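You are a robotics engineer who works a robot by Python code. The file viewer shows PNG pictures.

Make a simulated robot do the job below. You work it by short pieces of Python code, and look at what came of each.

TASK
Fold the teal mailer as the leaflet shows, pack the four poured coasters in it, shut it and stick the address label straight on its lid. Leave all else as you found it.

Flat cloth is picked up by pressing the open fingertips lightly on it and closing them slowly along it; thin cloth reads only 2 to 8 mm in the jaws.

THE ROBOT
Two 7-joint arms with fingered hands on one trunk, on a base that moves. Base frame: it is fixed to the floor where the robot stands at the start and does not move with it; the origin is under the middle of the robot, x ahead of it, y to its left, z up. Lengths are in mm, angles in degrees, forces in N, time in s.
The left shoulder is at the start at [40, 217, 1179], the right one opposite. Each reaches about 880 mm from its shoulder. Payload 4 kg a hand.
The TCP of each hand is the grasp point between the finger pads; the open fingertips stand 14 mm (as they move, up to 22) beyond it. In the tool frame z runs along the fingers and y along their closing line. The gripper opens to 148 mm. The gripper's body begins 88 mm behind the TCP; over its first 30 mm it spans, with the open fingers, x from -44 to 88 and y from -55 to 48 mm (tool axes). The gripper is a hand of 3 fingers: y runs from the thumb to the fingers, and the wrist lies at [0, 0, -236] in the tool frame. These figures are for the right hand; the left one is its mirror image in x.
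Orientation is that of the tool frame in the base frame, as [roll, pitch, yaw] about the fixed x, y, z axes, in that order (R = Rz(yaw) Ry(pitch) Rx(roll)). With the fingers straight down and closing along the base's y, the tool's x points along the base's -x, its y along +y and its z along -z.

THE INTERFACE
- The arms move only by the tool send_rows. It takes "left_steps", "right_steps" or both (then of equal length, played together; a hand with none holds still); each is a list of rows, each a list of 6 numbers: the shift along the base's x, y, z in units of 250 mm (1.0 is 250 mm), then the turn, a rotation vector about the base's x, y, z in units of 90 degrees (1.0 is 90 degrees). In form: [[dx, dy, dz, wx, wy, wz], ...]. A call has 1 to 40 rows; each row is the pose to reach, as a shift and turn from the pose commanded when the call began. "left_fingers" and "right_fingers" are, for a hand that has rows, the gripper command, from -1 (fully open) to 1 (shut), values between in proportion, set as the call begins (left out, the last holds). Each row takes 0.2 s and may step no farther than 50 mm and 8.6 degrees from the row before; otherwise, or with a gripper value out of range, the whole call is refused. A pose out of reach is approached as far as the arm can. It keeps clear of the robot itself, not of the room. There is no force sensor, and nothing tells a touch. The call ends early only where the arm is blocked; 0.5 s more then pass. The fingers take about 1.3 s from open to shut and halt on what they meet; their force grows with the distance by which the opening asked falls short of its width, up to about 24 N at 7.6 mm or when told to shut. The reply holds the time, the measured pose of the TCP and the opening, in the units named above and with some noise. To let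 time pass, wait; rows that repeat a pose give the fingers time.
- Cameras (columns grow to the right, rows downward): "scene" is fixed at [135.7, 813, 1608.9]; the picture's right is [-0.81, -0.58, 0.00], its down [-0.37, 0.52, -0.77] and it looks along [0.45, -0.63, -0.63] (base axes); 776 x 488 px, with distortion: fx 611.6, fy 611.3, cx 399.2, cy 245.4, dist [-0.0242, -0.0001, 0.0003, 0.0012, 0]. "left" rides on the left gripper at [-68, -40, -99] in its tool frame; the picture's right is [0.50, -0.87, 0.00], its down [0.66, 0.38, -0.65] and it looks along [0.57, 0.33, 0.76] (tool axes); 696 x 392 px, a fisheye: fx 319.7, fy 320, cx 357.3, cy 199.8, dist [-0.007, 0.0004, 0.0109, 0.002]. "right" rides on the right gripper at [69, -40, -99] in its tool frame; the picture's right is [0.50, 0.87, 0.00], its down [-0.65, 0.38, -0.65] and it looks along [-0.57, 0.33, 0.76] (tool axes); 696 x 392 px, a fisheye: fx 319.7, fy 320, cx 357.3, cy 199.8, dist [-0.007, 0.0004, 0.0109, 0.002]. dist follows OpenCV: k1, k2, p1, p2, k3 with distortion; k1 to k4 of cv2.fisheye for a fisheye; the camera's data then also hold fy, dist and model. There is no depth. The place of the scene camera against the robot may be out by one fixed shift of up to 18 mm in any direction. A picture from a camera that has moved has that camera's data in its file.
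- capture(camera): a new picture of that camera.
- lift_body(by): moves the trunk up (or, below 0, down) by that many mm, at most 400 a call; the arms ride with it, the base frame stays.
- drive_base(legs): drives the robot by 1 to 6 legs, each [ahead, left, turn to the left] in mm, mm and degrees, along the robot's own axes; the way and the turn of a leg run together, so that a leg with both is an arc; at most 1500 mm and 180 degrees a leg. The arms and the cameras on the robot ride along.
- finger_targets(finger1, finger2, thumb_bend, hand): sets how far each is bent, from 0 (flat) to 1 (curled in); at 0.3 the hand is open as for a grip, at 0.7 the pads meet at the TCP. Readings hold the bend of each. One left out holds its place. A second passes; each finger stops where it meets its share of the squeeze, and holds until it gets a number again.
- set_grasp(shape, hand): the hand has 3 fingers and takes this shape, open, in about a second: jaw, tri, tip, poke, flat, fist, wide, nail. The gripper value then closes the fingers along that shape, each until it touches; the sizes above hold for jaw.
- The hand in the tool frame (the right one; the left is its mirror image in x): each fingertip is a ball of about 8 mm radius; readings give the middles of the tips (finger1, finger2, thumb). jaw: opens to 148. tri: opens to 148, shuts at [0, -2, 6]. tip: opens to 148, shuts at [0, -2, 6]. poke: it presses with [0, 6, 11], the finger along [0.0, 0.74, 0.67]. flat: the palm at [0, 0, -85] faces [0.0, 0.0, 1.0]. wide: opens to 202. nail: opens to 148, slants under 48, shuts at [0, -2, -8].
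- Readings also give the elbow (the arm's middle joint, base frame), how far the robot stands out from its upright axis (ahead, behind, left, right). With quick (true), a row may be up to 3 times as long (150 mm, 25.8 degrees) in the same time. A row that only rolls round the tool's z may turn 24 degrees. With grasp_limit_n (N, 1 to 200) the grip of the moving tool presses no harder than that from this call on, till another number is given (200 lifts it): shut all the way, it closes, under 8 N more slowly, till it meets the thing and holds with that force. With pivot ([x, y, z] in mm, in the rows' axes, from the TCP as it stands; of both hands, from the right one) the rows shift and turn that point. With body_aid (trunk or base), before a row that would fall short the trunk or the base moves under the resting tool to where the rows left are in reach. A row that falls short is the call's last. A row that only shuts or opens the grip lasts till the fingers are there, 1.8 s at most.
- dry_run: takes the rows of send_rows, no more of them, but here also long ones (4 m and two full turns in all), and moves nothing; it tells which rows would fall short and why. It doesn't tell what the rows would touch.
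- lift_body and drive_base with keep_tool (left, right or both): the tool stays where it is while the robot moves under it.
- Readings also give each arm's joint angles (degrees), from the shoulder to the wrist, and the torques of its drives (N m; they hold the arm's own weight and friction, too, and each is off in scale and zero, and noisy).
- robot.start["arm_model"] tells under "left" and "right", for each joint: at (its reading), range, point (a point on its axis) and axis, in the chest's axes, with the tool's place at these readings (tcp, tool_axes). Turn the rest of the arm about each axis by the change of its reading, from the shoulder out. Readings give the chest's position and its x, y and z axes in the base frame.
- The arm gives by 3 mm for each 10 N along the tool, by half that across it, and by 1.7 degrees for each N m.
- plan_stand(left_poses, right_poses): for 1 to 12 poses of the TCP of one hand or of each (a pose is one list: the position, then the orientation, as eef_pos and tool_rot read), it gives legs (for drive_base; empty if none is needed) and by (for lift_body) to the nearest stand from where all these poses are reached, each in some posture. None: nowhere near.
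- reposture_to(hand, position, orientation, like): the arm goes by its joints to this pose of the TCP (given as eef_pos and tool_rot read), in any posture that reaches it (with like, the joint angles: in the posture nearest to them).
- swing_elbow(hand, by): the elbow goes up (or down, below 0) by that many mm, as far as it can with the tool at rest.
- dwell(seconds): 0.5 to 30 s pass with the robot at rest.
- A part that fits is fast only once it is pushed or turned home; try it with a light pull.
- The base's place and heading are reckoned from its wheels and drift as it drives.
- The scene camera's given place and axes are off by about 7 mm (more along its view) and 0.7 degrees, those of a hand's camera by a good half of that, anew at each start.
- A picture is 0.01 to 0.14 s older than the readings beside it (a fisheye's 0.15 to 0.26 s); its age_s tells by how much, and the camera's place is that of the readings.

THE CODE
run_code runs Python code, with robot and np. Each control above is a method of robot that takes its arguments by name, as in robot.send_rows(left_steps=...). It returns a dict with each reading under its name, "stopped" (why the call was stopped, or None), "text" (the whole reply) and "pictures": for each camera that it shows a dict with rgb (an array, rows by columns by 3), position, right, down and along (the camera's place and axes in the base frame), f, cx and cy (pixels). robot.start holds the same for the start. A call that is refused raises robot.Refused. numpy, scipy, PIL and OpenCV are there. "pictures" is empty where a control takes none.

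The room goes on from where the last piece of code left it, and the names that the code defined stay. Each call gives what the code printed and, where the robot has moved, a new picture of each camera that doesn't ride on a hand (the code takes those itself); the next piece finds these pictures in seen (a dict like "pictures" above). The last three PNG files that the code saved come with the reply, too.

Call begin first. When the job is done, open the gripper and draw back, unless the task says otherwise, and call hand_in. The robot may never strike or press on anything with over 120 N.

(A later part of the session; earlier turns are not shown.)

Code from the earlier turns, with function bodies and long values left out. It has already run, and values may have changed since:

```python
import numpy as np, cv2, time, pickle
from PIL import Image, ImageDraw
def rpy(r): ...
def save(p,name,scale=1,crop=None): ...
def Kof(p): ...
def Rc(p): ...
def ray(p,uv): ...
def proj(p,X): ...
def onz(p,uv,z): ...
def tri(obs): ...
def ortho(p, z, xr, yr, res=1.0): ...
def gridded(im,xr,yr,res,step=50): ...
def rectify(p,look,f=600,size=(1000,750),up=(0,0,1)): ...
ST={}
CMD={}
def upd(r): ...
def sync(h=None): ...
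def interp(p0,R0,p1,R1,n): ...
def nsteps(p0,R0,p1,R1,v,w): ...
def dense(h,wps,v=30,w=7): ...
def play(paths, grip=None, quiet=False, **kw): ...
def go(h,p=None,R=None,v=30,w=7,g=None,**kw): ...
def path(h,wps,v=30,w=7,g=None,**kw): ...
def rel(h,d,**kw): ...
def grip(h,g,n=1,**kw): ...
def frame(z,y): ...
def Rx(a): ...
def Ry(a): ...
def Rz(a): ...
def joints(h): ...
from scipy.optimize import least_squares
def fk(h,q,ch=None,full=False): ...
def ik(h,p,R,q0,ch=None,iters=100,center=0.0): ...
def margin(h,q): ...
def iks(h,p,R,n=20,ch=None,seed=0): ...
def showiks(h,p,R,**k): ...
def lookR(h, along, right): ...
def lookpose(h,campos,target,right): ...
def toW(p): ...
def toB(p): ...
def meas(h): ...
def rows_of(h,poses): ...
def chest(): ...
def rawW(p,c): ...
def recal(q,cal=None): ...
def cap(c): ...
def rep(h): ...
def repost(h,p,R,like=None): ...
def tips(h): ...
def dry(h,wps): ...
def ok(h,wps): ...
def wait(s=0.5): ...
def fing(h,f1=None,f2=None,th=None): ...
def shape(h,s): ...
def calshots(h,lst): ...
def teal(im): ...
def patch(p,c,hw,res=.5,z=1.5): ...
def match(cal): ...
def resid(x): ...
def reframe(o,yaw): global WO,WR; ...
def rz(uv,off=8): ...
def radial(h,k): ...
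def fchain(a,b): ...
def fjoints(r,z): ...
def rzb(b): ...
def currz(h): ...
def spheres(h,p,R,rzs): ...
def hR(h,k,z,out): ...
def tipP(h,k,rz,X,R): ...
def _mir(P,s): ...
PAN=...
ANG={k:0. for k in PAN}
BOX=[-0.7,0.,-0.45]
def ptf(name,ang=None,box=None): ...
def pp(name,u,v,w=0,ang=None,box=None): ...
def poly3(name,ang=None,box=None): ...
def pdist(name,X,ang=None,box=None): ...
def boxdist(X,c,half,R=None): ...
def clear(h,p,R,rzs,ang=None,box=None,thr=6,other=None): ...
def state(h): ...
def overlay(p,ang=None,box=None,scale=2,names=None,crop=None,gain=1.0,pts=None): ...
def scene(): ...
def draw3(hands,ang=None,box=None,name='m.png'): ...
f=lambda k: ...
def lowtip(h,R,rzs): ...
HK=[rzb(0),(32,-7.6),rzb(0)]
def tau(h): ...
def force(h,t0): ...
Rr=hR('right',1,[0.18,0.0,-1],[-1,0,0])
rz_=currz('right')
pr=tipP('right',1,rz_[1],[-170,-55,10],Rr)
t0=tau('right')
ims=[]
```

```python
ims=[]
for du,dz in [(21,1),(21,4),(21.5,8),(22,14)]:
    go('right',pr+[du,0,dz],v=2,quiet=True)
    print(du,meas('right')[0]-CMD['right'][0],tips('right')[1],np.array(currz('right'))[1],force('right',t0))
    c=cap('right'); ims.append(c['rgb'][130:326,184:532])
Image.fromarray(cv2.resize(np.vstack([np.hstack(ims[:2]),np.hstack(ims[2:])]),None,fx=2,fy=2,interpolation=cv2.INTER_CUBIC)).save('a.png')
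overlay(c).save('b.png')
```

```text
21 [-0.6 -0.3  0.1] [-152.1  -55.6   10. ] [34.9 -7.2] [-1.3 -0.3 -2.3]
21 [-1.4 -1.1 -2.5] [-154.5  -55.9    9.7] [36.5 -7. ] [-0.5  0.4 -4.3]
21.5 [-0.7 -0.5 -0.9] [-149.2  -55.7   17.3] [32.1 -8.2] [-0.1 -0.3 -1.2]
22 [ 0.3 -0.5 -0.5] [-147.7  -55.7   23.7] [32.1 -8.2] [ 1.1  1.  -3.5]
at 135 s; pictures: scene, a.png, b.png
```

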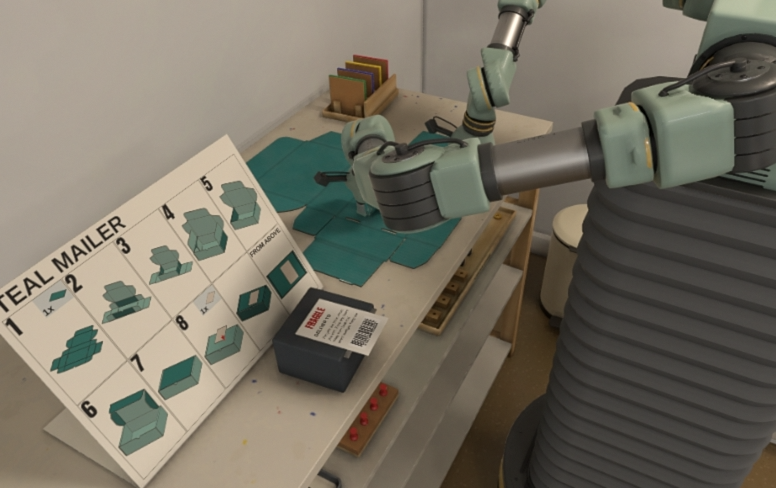

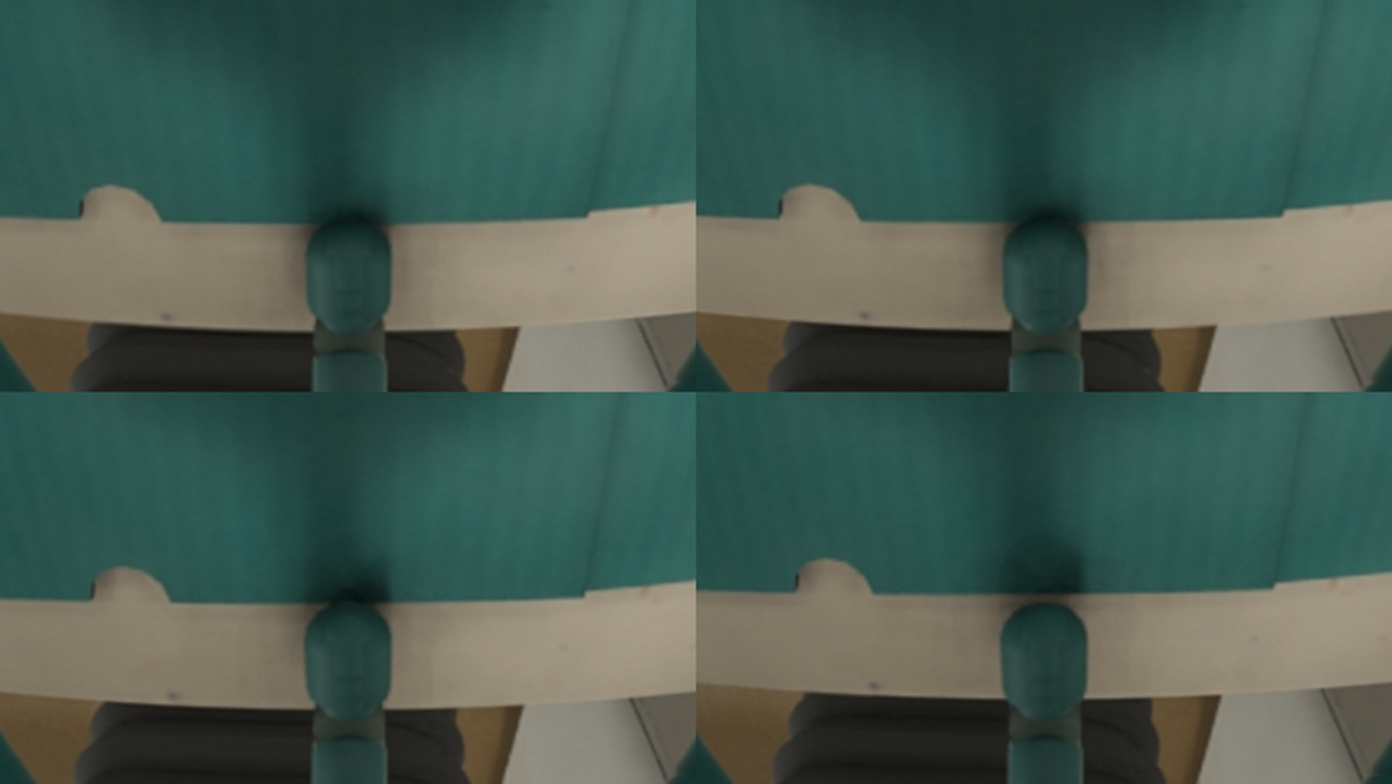

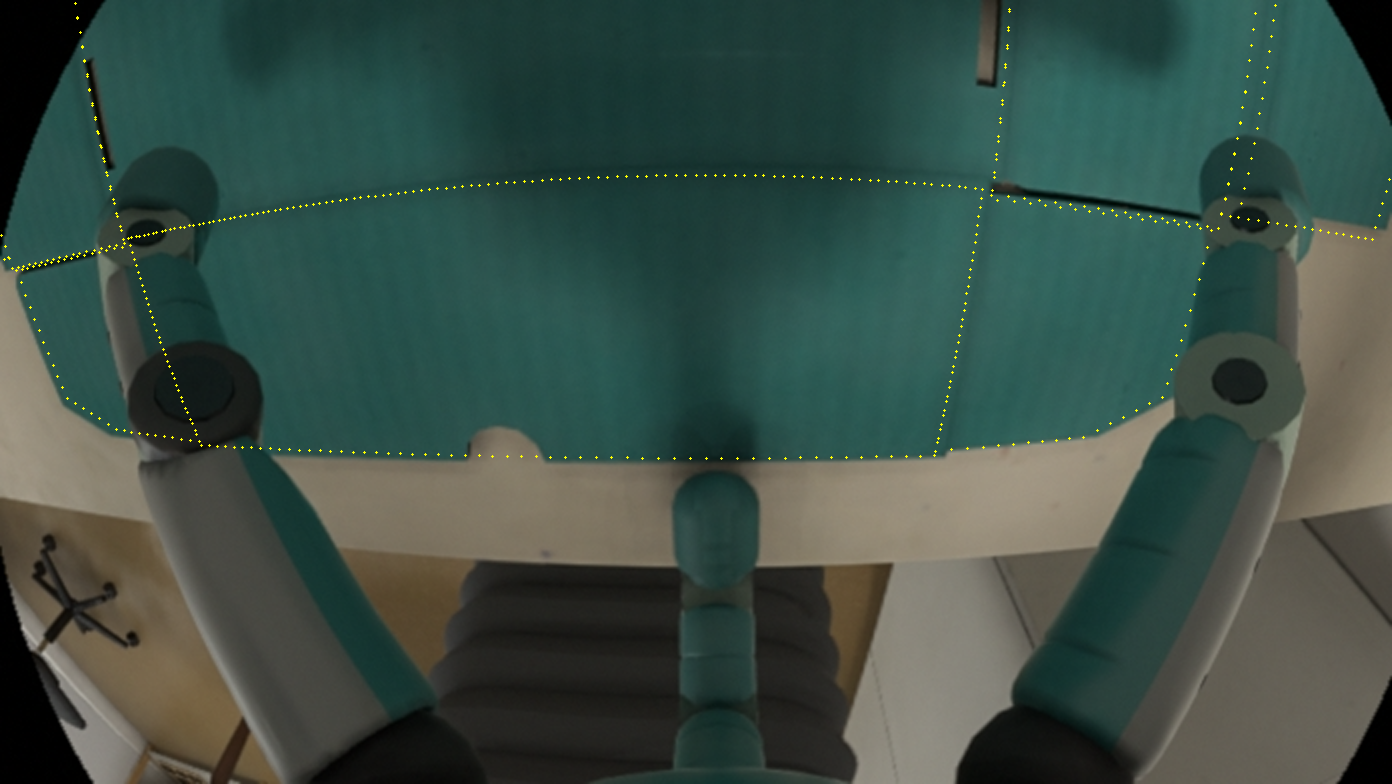

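```python
go('right',pr+[0,0,45])
shape('right','nail'); wait(1); grip('right',0.36,n=8); print(currz('right'))
Rr=hR('right',1,[0.11,0.0,-1],[-1,0,0]); rz_=currz('right')
pr=tipP('right',1,rz_[1],[-170,-55,10],Rr)
go('right',pr+[0,0,8],Rr,v=10,quiet=True); t0=tau('right')
for dz in [4,2,0,-2,-4]:
    go('right',pr+[0,0,dz],quiet=True)
    print(dz,meas('right')[0]-CMD['right'][0],tips('right')[:,2],np.array(currz('right')).ravel(),force('right',t0))
ims=[]
for du in [12,17,22,27]:
    go('right',pr+[du,0,-4],v=4,quiet=True)
    print(du,meas('right')[0]-CMD['right'][0],tips('right')[1],np.array(currz('right'))[1],force('right',t0))
    ims.append(cap('right')['rgb'][130:326,184:532])
def quad(ims,name='a.png',s=2): Image.fromarray(cv2.resize(np.vstack([np.hstack(ims[i:i+2]) for i in range(0,len(ims),2)]),None,fx=s,fy=s,interpolation=cv2.INTER_CUBIC)).save(name)
quad(ims)
```

```text
right pos [-137.5  -55.7   52.7] err [-0.5 -0.7 -0.1] aerr [0.1 0.1 0. ] gap 176.7 q [  98.   15. -127.  113.   89.  -66. -118.] t 135.7
right pos [-137.2  -55.8   52.8] err [-0.2 -0.8 -0. ] aerr [0.1 0.1 0. ] gap 47.7 q [  98.   15. -127.  113.   89.  -66. -118.] t 141.3
[(30.698999999999998, -7.2), (31.218600000000002, -8.0), (30.6, -8.0)]
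4 [-0.8 -0.1  0.7] [19.  14.8 19.8] [30.7 -7.2 31.2 -8.  30.6 -8. ] [-0.   0.7  0.3]
2 [-0.4 -0.5  0.4] [16.7 12.5 17.5] [30.7 -7.2 31.2 -8.  30.6 -8. ] [ 0.1  0.6 -0.1]
0 [-0.3 -1.6 -0.4] [13.9  9.7 14.7] [30.7 -7.2 31.2 -8.  30.6 -8. ] [ 0.5  0.6 -0. ]
-2 [-0.7 -1.3  1. ] [13.3  9.1 14.1] [30.7 -7.2 31.2 -8.  30.6 -8. ] [-0.   0.9  1.2]
-4 [ 0.7 -0.4  0.2] [11.9  7.7 11.3] [32.5 -8.5 29.7 -9.2 30.6 -8. ] [0.  0.6 3.4]
12 [-2.9 -0.4  2.4] [-162.5  -54.8    8.7] [32.9 -8.1] [-2.7  2.   4.4]
17 [-1.5  0.7  2.3] [-154.5  -54.1    7.9] [31.4 -7.2] [-3.8  0.4  7.7]
22 [-3.7  0.3  2.5] [-152.9  -55.3    8.6] [32.5 -7.8] [-5.8  0.3  7.9]
27 [-3.3  0.3  2.5] [-148.6  -55.2    9.1] [33.5 -8.4] [-8.  -0.2  8.4]
at 149 s; pictures: scene, a.png
```

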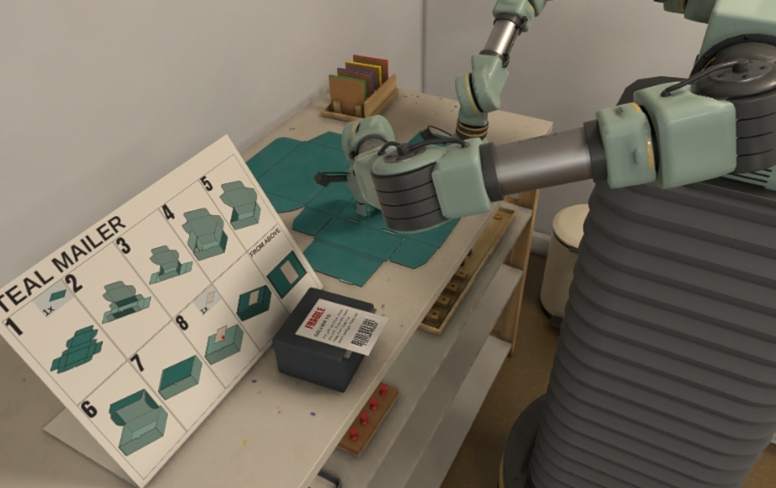

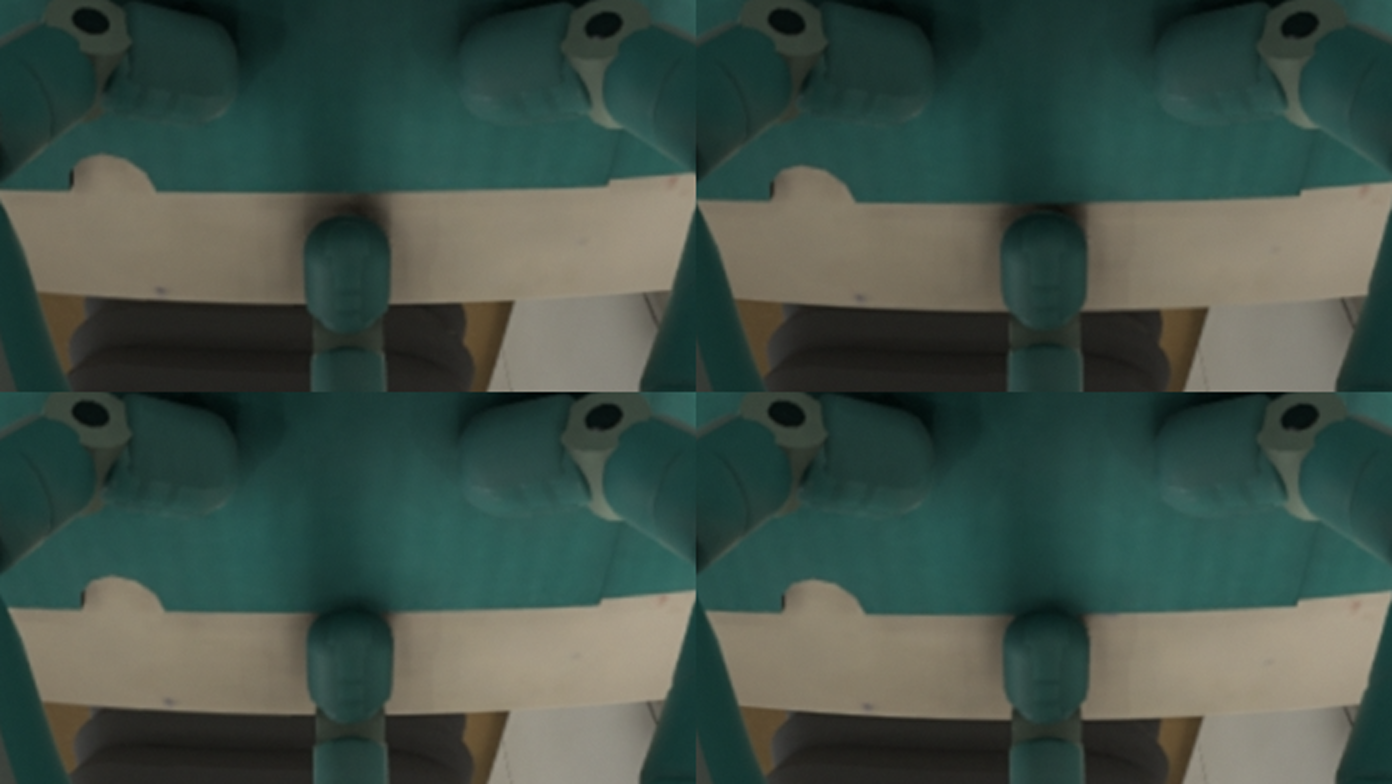

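```python
ims=[]
for du,dz in [(27,0),(27,3),(27,7),(27,13)]:
    go('right',pr+[du,0,dz],v=2,quiet=True)
    print(du,meas('right')[0]-CMD['right'][0],tips('right')[1],np.array(currz('right'))[1],force('right',t0))
    c=cap('right'); ims.append(c['rgb'][130:326,184:532])
quad(ims); overlay(c).save('b.png')
```

```text
27 [-3.5  0.  -0.3] [-147.2  -54.7    8.6] [32.1 -6.5] [-4.   1.6 -0.3]
27 [-2.  -2.4 -2. ] [-144.9  -57.    10.1] [31.3 -6.8] [-1.7  1.5 -4.6]
27 [-0.2  1.1 -0.9] [-142.4  -53.4   16.9] [30.4 -8.6] [ 1.2  2.5 -4.4]
27 [ 0.2 -0.7 -0.6] [-142.9  -55.9   22.2] [31.3 -7.7] [ 1.   2.4 -3.9]
at 153 s; pictures: scene, a.png, b.png
```

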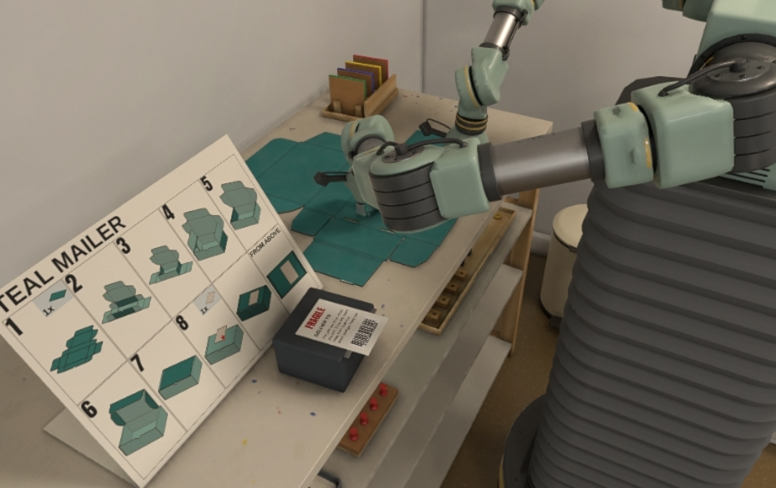

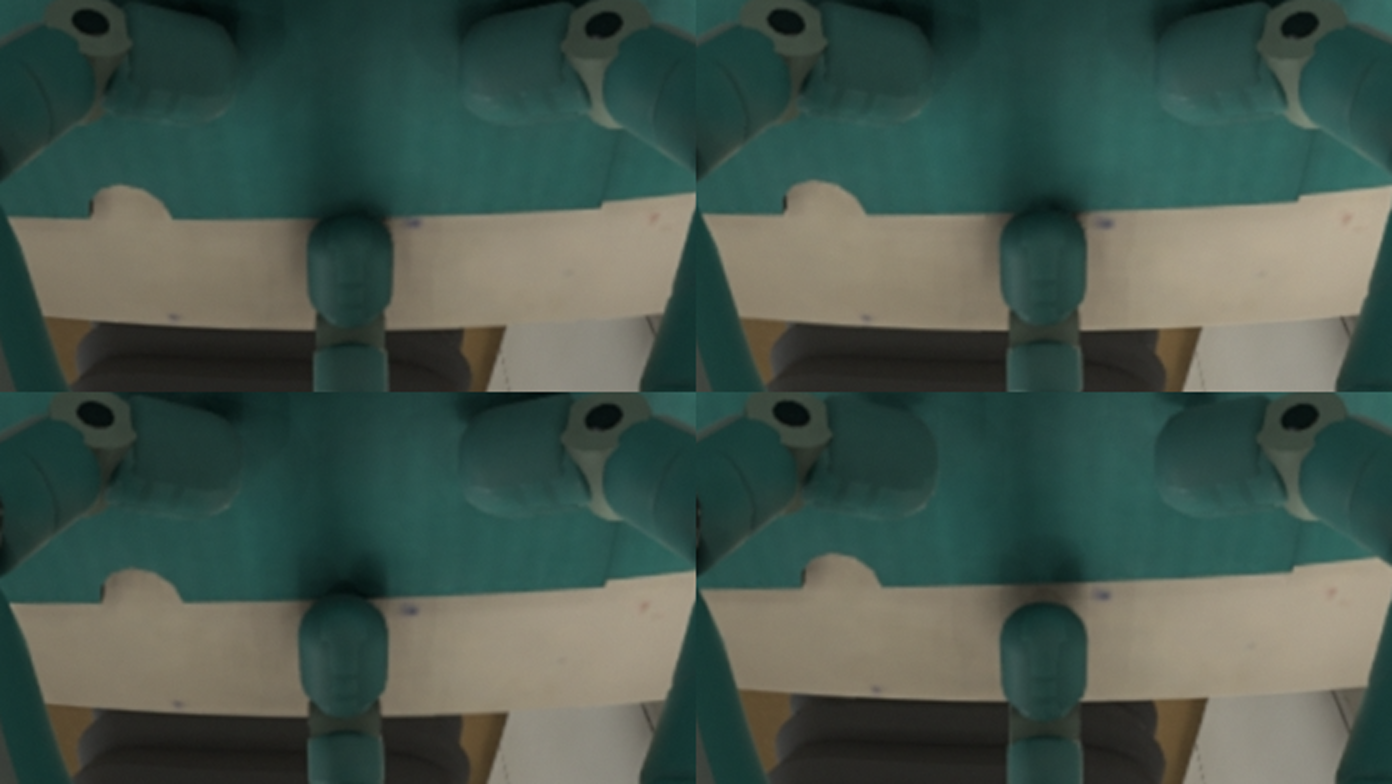

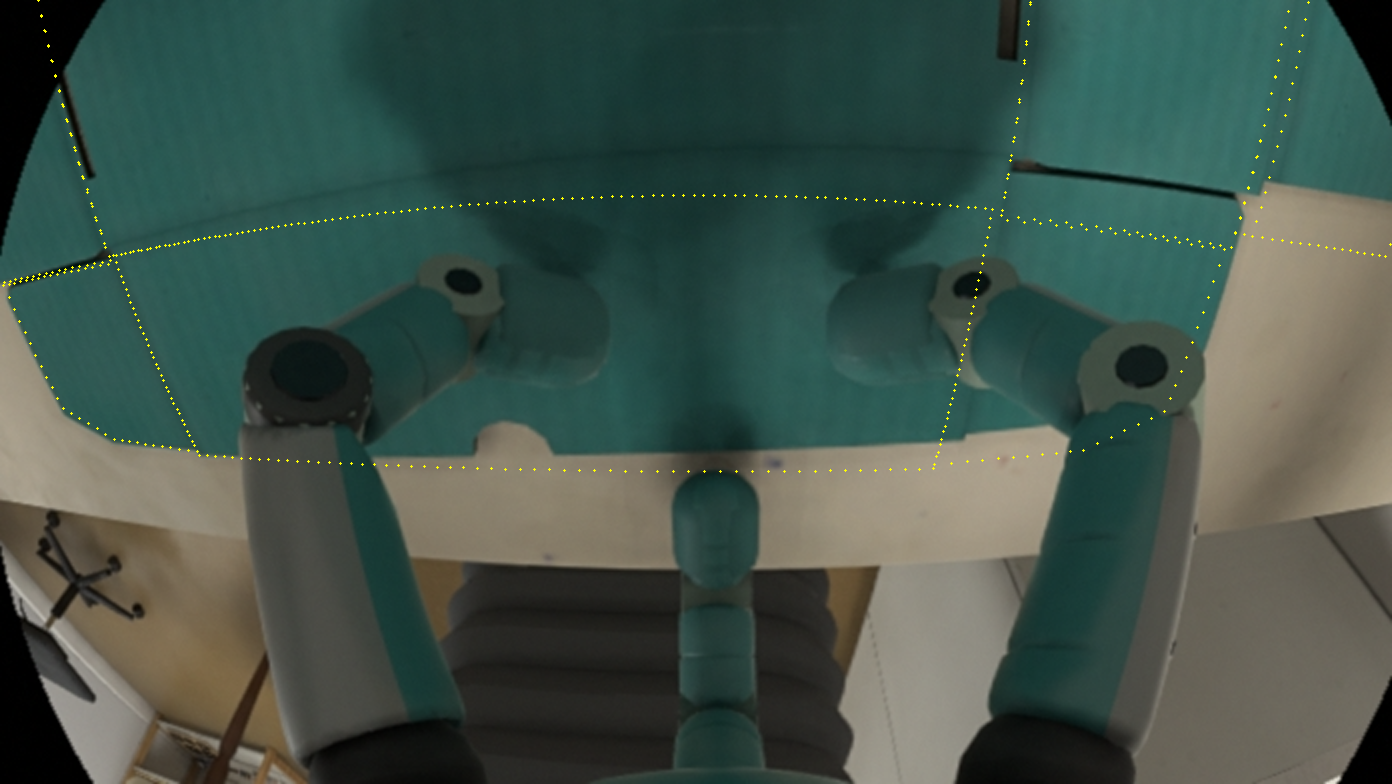

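```python
lib6 = r'''
from scipy.ndimage import map_coordinates
def teal(im):
    f=im.astype(np.float32); return (f[...,1]-f[...,0])/(f[...,1]+f[...,0]+10)
def quad(ims,name='a.png',s=2): Image.fromarray(cv2.resize(np.vstack([np.hstack(ims[i:i+2]) for i in range(0,len(ims),2)]),None,fx=s,fy=s,interpolation=cv2.INTER_CUBIC)).save(name)
def handmask(p,hands=None):
    m=np.zeros(p['rgb'].shape[:2],np.uint8)
    for h in ('left','right'):
        X,r,nm=spheres(h,*meas(h),currz(h))
        for x,rr,n in zip(X,r,nm):
            if p['cam']==h and n in('cam','palm','wrist'): continue
            d=x-p['position']
            if d@p['along']<10: continue
            uv=proj(p,x)[0]; 
            if np.abs(uv).max()<3000: cv2.circle(m,(int(uv[0]),int(uv[1])),int(1.45*p['f']*rr/np.linalg.norm(d))+4,255,-1)
    return m
def capm(c):
    p=cap(c); p['mask']=handmask(p); return p
def unpack(x,free,fb):
    box=list(BOX); ang=dict(ANG)
    if fb: box[:3]=x[:3]
    for i,n in enumerate(free): ang[n]=x[(3 if fb else 0)+i]
    return ang,box
def edgefit(pics,free=(),fb=True,names=None,rng=(25,12,6,4),apply=True):
    x=np.array((list(BOX[:3]) if fb else [])+[ANG[n] for n in free],float); x0=x.copy()
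    S=[]
    for n in (PAN if names is None else names):
        P=np.array(PAN[n][3],float)
        for a,b in zip(P,np.roll(P,-1,0)):
            L=np.linalg.norm(b-a); e=(b-a)/L; nn=np.array([e[1],-e[0]]); nn*=np.sign(nn@((a+b)/2-P.mean(0)))
            for t in np.arange(5,L-4,6.): S.append((n,np.r_[a+e*t,0],np.r_[e,0],np.r_[nn,0]))
    NM=[s[0] for s in S]; A=np.array([s[1] for s in S]); E=np.array([s[2] for s in S]); N=np.array([s[3] for s in S])
    def world(x,P):
        ang,box=unpack(x,free,fb); out=np.zeros_like(P)
        for n in set(NM):
            R,t=ptf(n,ang,box); i=np.array([m==n for m in NM]); out[i]=P[i]@R.T+t
        return out
    for r in rng:
        obs=[]
        for p in pics:
            T=cv2.GaussianBlur(teal(p['rgb']),(0,0),.8); X=world(x,A); uv=proj(p,X); e=proj(p,world(x,A+E))-uv; o=proj(p,world(x,A+N))-uv
            n=np.c_[e[:,1],-e[:,0]]; n/=np.linalg.norm(n,axis=1)[:,None]+1e-9; n*=np.sign((n*o).sum(1))[:,None]
            s=np.arange(-r-3,r+3.1,.5); G=uv[:,None]+s[None,:,None]*n[:,None]
            V=map_coordinates(T,[G[...,1],G[...,0]],order=1,cval=np.nan); B=map_coordinates(p['rgb'].sum(-1).astype(float),[G[...,1],G[...,0]],order=0,cval=0)
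            Mk=map_coordinates(p['mask'],[G[...,1],G[...,0]],order=0) if 'mask' in p else 0*B
            for i in range(len(A)):
                v=V[i]
                if np.isnan(v).any() or (X[i]-p['position'])@p['along']<20: continue
                c=np.where((v[:-1]>.11)&(v[1:]<=.11))[0]; c=[j for j in c if 5<j<len(s)-7 and v[j-5]>.17 and v[j+6]<.05 and B[i,j+6]>60 and not Mk[i,j-5:j+7].any()]
                if not c: continue
                j=min(c,key=lambda j:abs(s[j])); lv=(v[j-5]+v[j+6])/2
                w=v[j-5:j+7]; k=np.where((w[:-1]>lv)&(w[1:]<=lv))[0][0]
                obs.append((p,i,uv[i]+n[i]*(s[j-5+k]+.5*(w[k]-lv)/(w[k]-w[k+1])),n[i]))
        if len(obs)<8: print('few edges',len(obs)); return
        def f(x):
            X=world(x,A); out=[]
            for p in pics:
                o=[q for q in obs if q[0] is p]
                if o: out.append(((proj(p,X[[q[1] for q in o]])-np.array([q[2] for q in o]))*np.array([q[3] for q in o])).sum(1))
            return np.concatenate(out+[(x-x0)/50])
        s_=least_squares(f,x,loss='cauchy',f_scale=max(1,r/5)); x=s_.x
    ang,box=unpack(x,free,fb)
    print('fit box',np.round(box,1),{n:round(float(ang[n]),1) for n in free},'n',len(obs),'med',round(float(np.median(np.abs(s_.fun))),2))
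    if apply: BOX[:]=[float(b) for b in box]; ANG.update({n:float(ang[n]) for n in free})
def ptfit(obs,free=(),fb=False,apply=True):
    # obs: (picture,(px,py),panel,(u,v))
    x=np.array((list(BOX[:3]) if fb else [])+[ANG[n] for n in free],float); x0=x.copy()
    def f(x):
        ang,box=unpack(x,free,fb)
        return np.concatenate([proj(p,pp(n,*c,ang=ang,box=box))[0]-uv for p,uv,n,c in obs]+[(x-x0)/100])
    s=least_squares(f,x); ang,box=unpack(s.x,free,fb)
    print('fit box',np.round(box,1),{n:round(float(ang[n]),1) for n in free},'res',s.fun[:2*len(obs)])
    if apply: BOX[:]=[float(b) for b in box]; ANG.update({n:float(ang[n]) for n in free})
def B(u,v,z): return Rz(BOX[2]).apply([u,v,0])+[BOX[0],BOX[1],z]
def BR(R): return Rz(BOX[2])*R
def tau(h): return np.array(ST[h+'_joint torques'])
def force(h,t0):
    pp_,RR,pts,axs=fk(h,joints(h),None,True); J=np.cross(axs,(pp_-pts)/1000)
    return np.linalg.lstsq(J,-(tau(h)-t0),rcond=None)[0]
def both(l,r,v=30,w=7,**kw):
    a=dense('left',l,v,w); b=dense('right',r,v,w); return play({'left':a,'right':b},**kw)
def setf(h,b,tol=.03,tries=4):
    for i in range(tries):
        fing(h,*b)
        if all(x is None or np.hypot(*(np.array(c)-rzb(x)))<4.5 for x,c in zip(b,currz(h))): break
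        wait(0.7)
    print(h,'fingers',np.array(currz(h)).ravel())
'''
open('lib6.py','w').write(lib6); exec(lib6)
ZB=2.3
both([(CMD['left'][0]+[0,0,40],None),lookpose('left',[-60,150,380],[20,30,0],[0,-1,0])],[(CMD['right'][0]+[0,-20,60],None),lookpose('right',[-60,-200,380],[0,-100,0],[0,-1,0])],grip={'left':-1,'right':-1})
shape('right','jaw')
a=capm('left'); b=capm('right'); edgefit([a,b]); overlay(a).save('a.png'); overlay(b).save('b.png')
```

```text
left pos [-30.9 112.3 263.1] err [-0.7 -0.9  0.5] aerr [ 0.3 -0.1 -0.2] gap 146.8 q [  94.   41.  -99.  132.   58.  -88. -107.] t 156.5
right pos [ -37.6 -169.   260. ] err [-1.  -0.9  0.8] aerr [-0.1 -0.3  0.2] gap 147.0 q [ 111.   49. -119.  133.   55.  -71. -111.] t 156.5
fit box [8.1 1.6 1.7] {} n 349 med 0.49
at 157 s; pictures: scene, a.png, b.png
```

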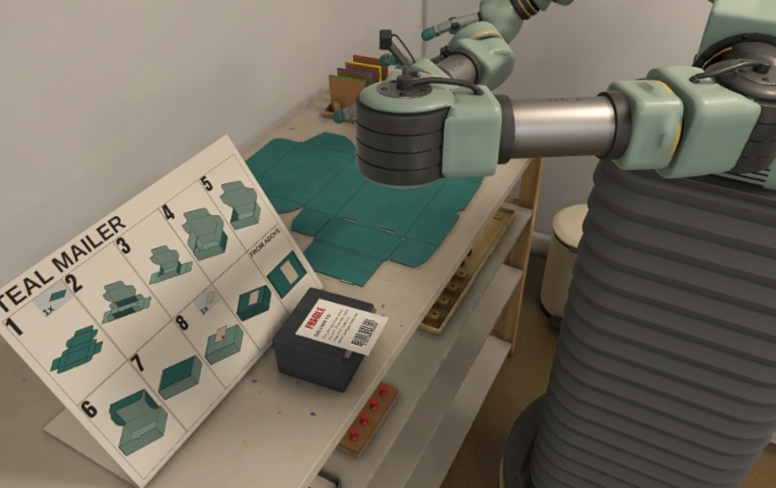

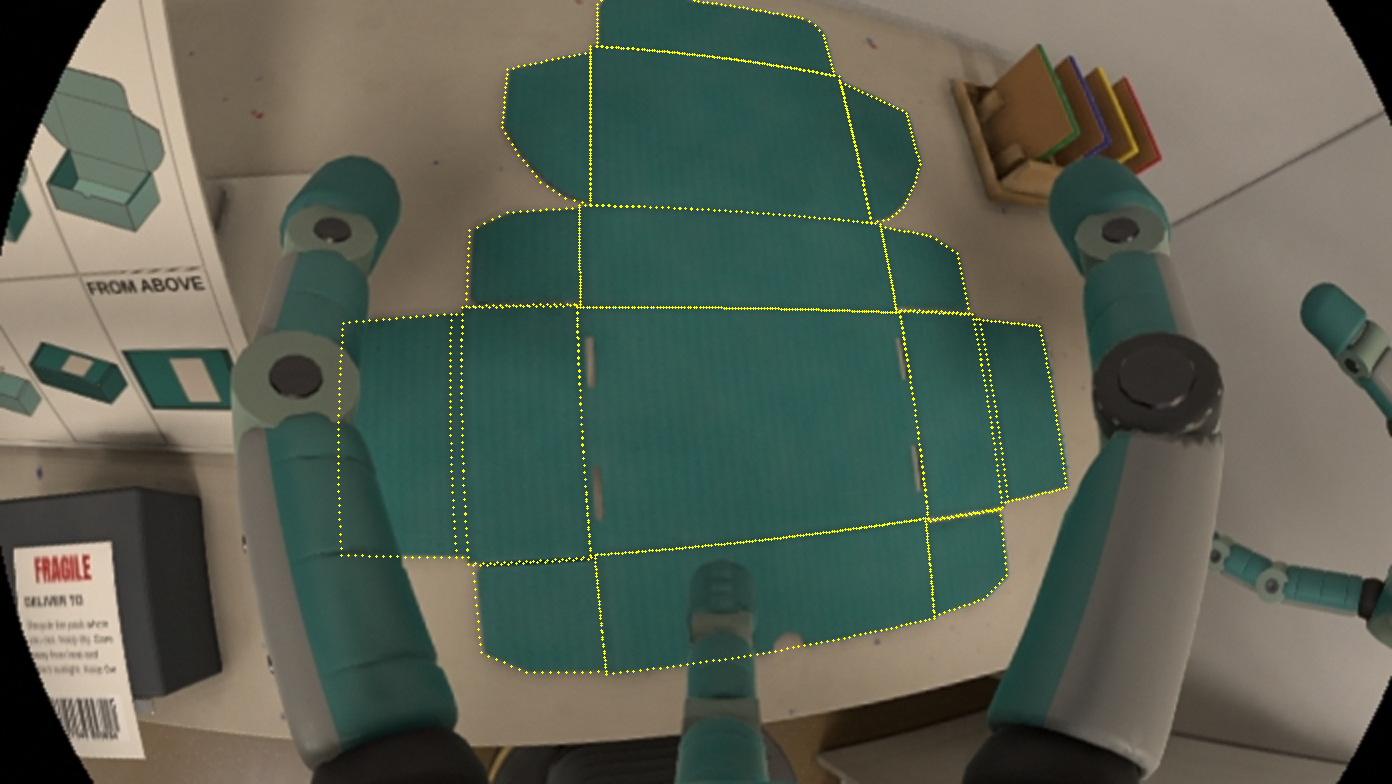

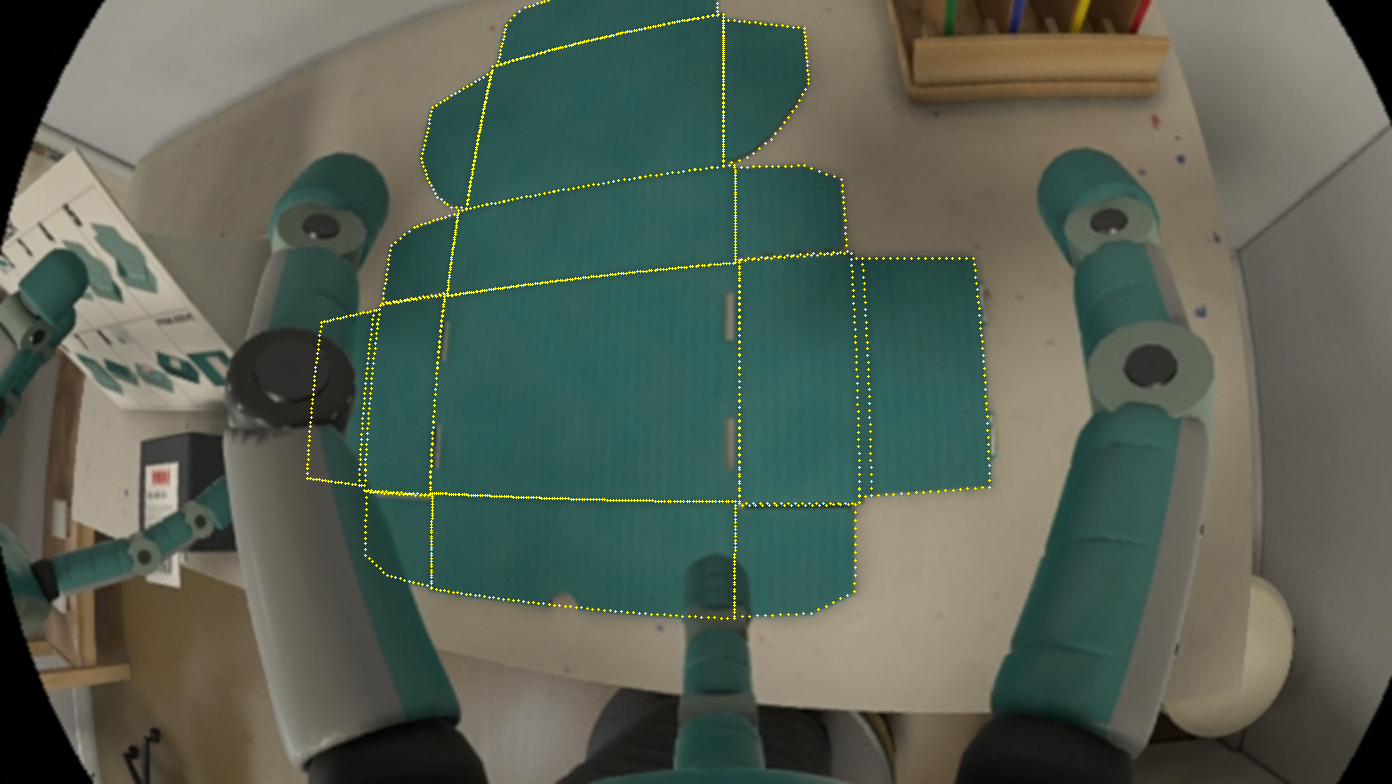

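```python
go('right',*lookpose('right',[-100,-300,400],[-60,-120,0],[0,-1,0]),quiet=True)
RV=hR('left',1,[0,0,-1],[-1,-.3,0])
p0=B(25,20,3.8+14)
print(dry('left',[(p0+[0,0,100],RV),(p0,RV),(p0+[-108,-52,0],RV)]))
go('left',p0+[0,0,80],RV,g=0); grip('left',0,n=3); print(currz('left'))
go('left',p0+[0,0,8],v=15,quiet=True); t0=tau('left')
for dz in [2,0,-2]:
    go('left',p0+[0,0,dz],v=3,quiet=True)
    print(dz,meas('left')[0]-CMD['left'][0],tips('left')[:,2],np.array(currz('left')).ravel(),force('left',t0))
```

```text
every row is in reach
left pos [31.6 19.2 96.8] err [-0.9 -3.1 -1. ] aerr [ 0.1  0.2 -0.3] gap 72.6 q [  86.    2. -100.   50.  122.  -95. -147.] t 161.2
left pos [30.9 21.1 98.2] err [-1.6 -1.2  0.4] aerr [ 0.1 -0.1 -0.2] gap 72.9 q [  86.    2. -100.   50.  122.  -95. -147.] t 162.6
[(44.3678, 5.8), (44.4214, 5.5), (44.6, 5.9)]
2 [-0.7 -0.3  1.8] [15.8 16.1 15.7] [44.4  5.8 44.4  5.5 44.6  5.9] [-1.5  1.4  0.7]
0 [-0.6 -0.5  2.3] [14.4 14.5 14.2] [44.9  5.8 44.4  5.5 44.6  5.9] [-0.4  1.   2.8]
-2 [-1.  -0.4  3.2] [13.7 12.2 13.1] [44.9  5.3 45.2  6.8 44.6  5.9] [-0.3  0.6  4. ]
at 166 s; pictures: scene
```

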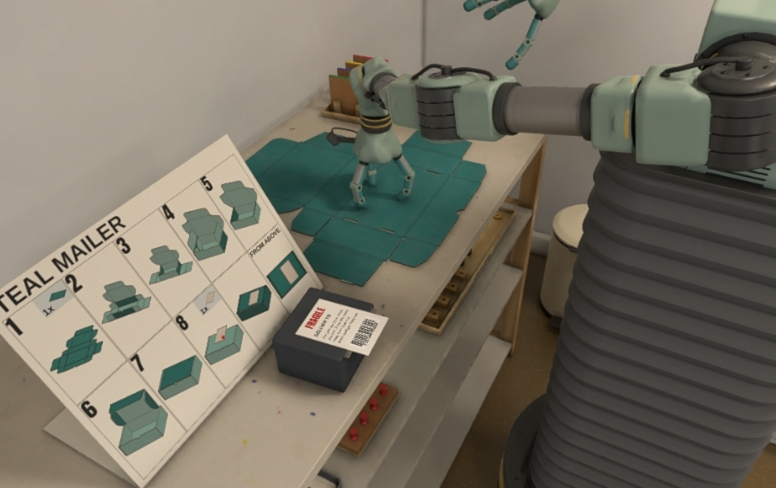

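```python
go('left',p0+[-108,-52,-3],Rz(-1.7)*RV,v=10)
BOX[:]=[-100,-50,0]
b=capm('right'); edgefit([b]); overlay(b).save('b.png')
```

```text
left pos [-75.4 -29.2  18.6] err [0.1 0.5 3.8] aerr [ 0.2 -0.1  0.2] gap 73.7 q [  82.    3. -108.   74.  110.  -83. -128.] t 169.2
fit box [-132.8  -70.2   -0.8] {} n 37 med 0.67
at 169 s; pictures: scene, b.png
```

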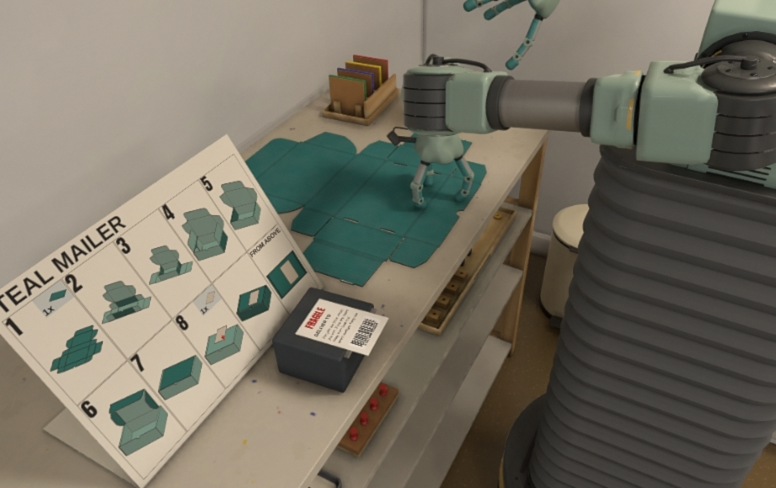

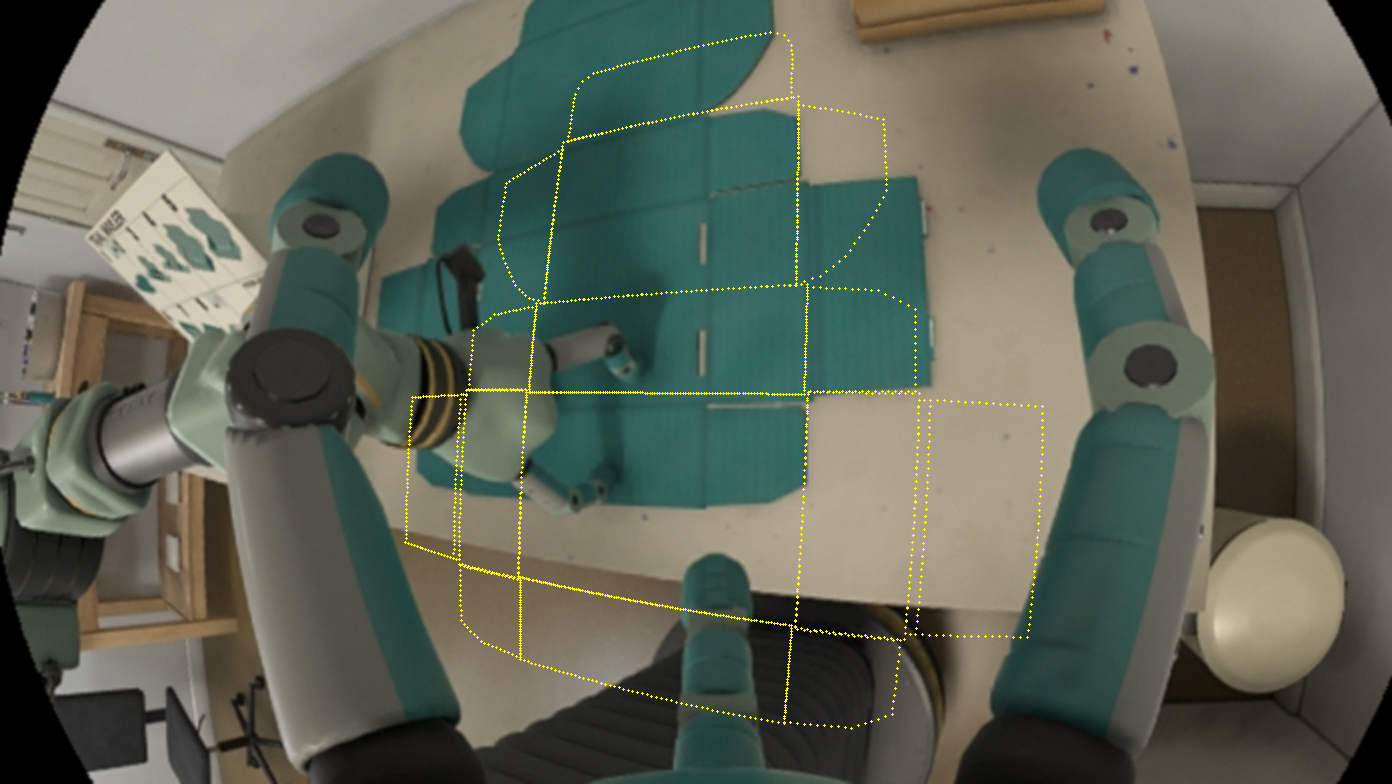

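```python
BOX[:]=[8.1,1.6,1.7]; edgefit([b])
path('left',[(CMD['left'][0]+[0,0,20],None),(p0+[0,0,15],RV)],quiet=True)
go('left',p0+[0,0,6],v=5,quiet=True); t0=tau('left')
for dz in [2,0,-2,-4,-6,-8]:
    go('left',p0+[0,0,dz],v=3,quiet=True)
    print(dz,meas('left')[0]-CMD['left'][0],tips('left')[:,2],np.array(currz('left')).ravel(),force('left',t0))
go('left',p0+[-30,-14,-8],v=4); print(np.array(currz('left')).ravel(),force('left',t0))
b=capm('right'); overlay(b).save('b.png')
```

```text
fit box [8.7 1.9 1.8] {} n 171 med 0.54
2 [-0.5 -1.   1. ] [14.5 14.1 14.9] [45.1  6.2 44.5  6.8 44.6  5.9] [-0.1  0.1 -0.6]
0 [-0.4  0.3  0.8] [12.3 11.9 12.7] [45.1  6.2 44.5  6.8 44.6  5.9] [ 0.7 -0.1 -1.2]
-2 [-0.3  0.2  2.7] [12.7 11.7 12.6] [45.1  5.8 44.5  6.8 44.6  5.9] [ 1.8 -0.9  1.1]
-4 [-0.3  0.4  4.3] [12.3 11.3 12.1] [45.2  5.8 44.5  6.8 44.6  5.9] [ 0.6 -0.4  5.8]
-6 [ 0.1 -1.8  7.1] [12.9 13.6 12.8] [45.1  6.1 45.7  5.4 44.6  5.9] [-2.2  0.5 10.1]
-8 [-0.2 -1.7  9.2] [13.  13.2 12.9] [45.1  6.1 45.3  6.  44.6  5.9] [-2.5  1.1 14.2]
left pos [ 4.6  9.2 18.7] err [2.1 0.9 8.9] aerr [ 0.2 -0.1 -0.2] gap 74.8 q [  79.    1. -103.   52.  114.  -86. -146.] t 177.9
[44.3  5.9 47.5  7.  44.6  5.9] [ 7.5  0.7 12.7]
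at 178 s; pictures: scene, b.png
```

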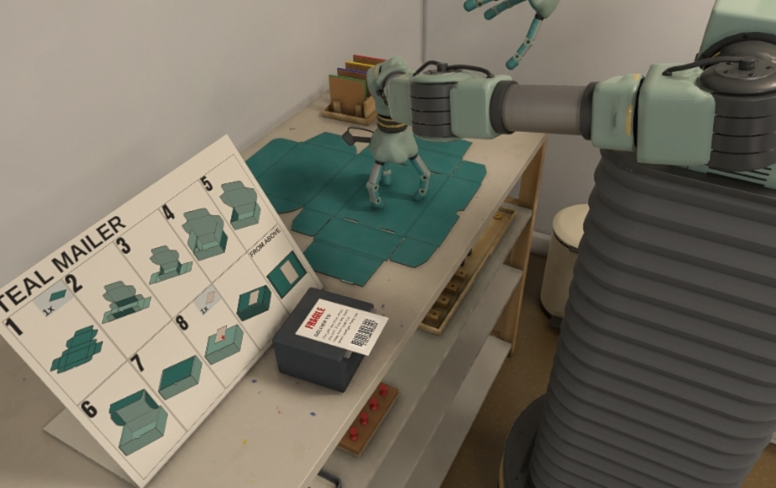

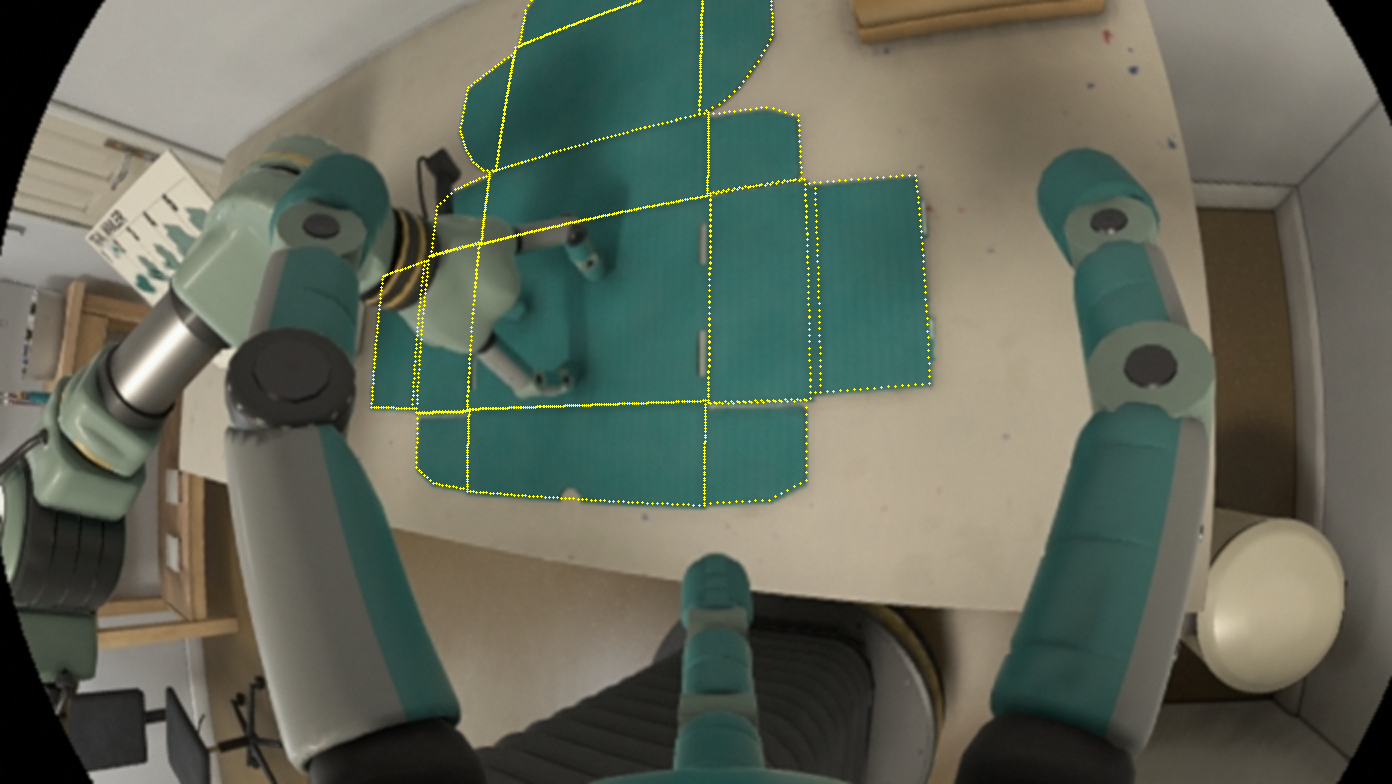

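```python
go('left',CMD['left'][0]+[0,0,90],quiet=True)
FP=[rzb(.6),rzb(.3),rzb(.6)]
def tilt(a,az): # tool z leaning by a degrees so that the fingers point toward azimuth az
    return np.array([np.sin(np.radians(a))*np.cos(np.radians(az)),np.sin(np.radians(a))*np.sin(np.radians(az)),-np.cos(np.radians(a))])
def azv(az): return np.array([np.cos(np.radians(az)),np.sin(np.radians(az)),0])
RL=hR('left',1,tilt(30,0),azv(180)); RR=hR('right',1,tilt(30,0),azv(180))
XL=B(92,202,10.5); XR=B(88,-225,9.5)
pl=tipP('left',1,FP[1],XL,RL); pr=tipP('right',1,FP[1],XR,RR)
print(clear('left',pl,RL,FP,thr=25),clear('right',pr,RR,FP,thr=25))
D=np.array([-122,-62,0])
print(dry('left',[(pl+[0,0,60],RL),(pl,RL),(pl+D,RL)]),dry('right',[(pr+[0,0,60],RR),(pr,RR),(pr+D,RR)]))
setf('left',(.6,.3,.6)); setf('right',(.6,.3,.6))
both([(pl+[0,0,60],RL),(pl+[0,0,10],RL)],[(pr+[0,0,60],RR),(pr+[0,0,10],RR)])
print(tips('left'),tips('right'))
a=capm('left'); b=capm('right'); overlay(a).save('a.png'); overlay(b).save('b.png')
```

```text
{'beL:f1_tip': 8.1, 'beL:f1_2': 12.5, 'sideL:f1_tip': 11.8, 'sideL:f1_2': 15.2, 'stripL:f1_tip': 12.1, 'stripL:f1_2': 15.3, 'inL:f1_tip': 11.7, 'inL:f1_2': 15.0, 'table:f1_tip': 3.4, 'table:f1_2': 10.3} {'stripR:f1_tip': 23.5, 'inR:f1_tip': 8.6, 'inR:f1_2': 12.1, 'table:f1_tip': 2.4, 'table:f1_2': 9.3, 'rack:f0_0': 21.5, 'rack:f0_1': 9.3, 'rack:f0_tip': 5.9, 'rack:f0_2': 6.1, 'rack:f2_tip': 24.9}
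left hand would fall short: row 1, 2 (row 1: joint 7 at its end (1 is at the shoulder); short by 29.0 mm and 4.0 degrees; another posture of the arm reaches the last pose; with body_aid the robot looks for a place from which the rows are in reach) right hand would fall short: row 1, 2, 3 (row 1: joint 7 at its end (1 is at the shoulder); short by 43.0 mm and 4.0 degrees; another posture of the arm reaches the last pose; with body_aid the robot looks for a place from which the rows are in reach)
left fingers [27.3  6.1 82.2  6.  26.9  6. ]
right fingers [27.   6.6 82.8  6.2 26.9  6.1]
left pos [142.9 184.2 116. ] err [-19.5 -22.5  49.3] aerr [-0.4  3.   1.5] gap 31.1 q [  85.   23.  -98.   63.   90.  -70. -171.] t 187.5
right pos [ 124.8 -226.1  146.5] err [-46.9  -5.8  80.8] aerr [ 4.7 -2.9 -0.4] gap 30.9 q [ 100.   32. -123.   78.   89.  -46. -168.] t 187.5
[[158.1 207.6 117.1]
 [ 72.5 182.   73.3]
 [158.4 161.5 117. ]] [[ 139.8 -249.4  146.5]
 [  58.6 -222.    96.5]
 [ 139.4 -203.9  150.5]]
at 188 s; pictures: scene, a.png, b.png
```

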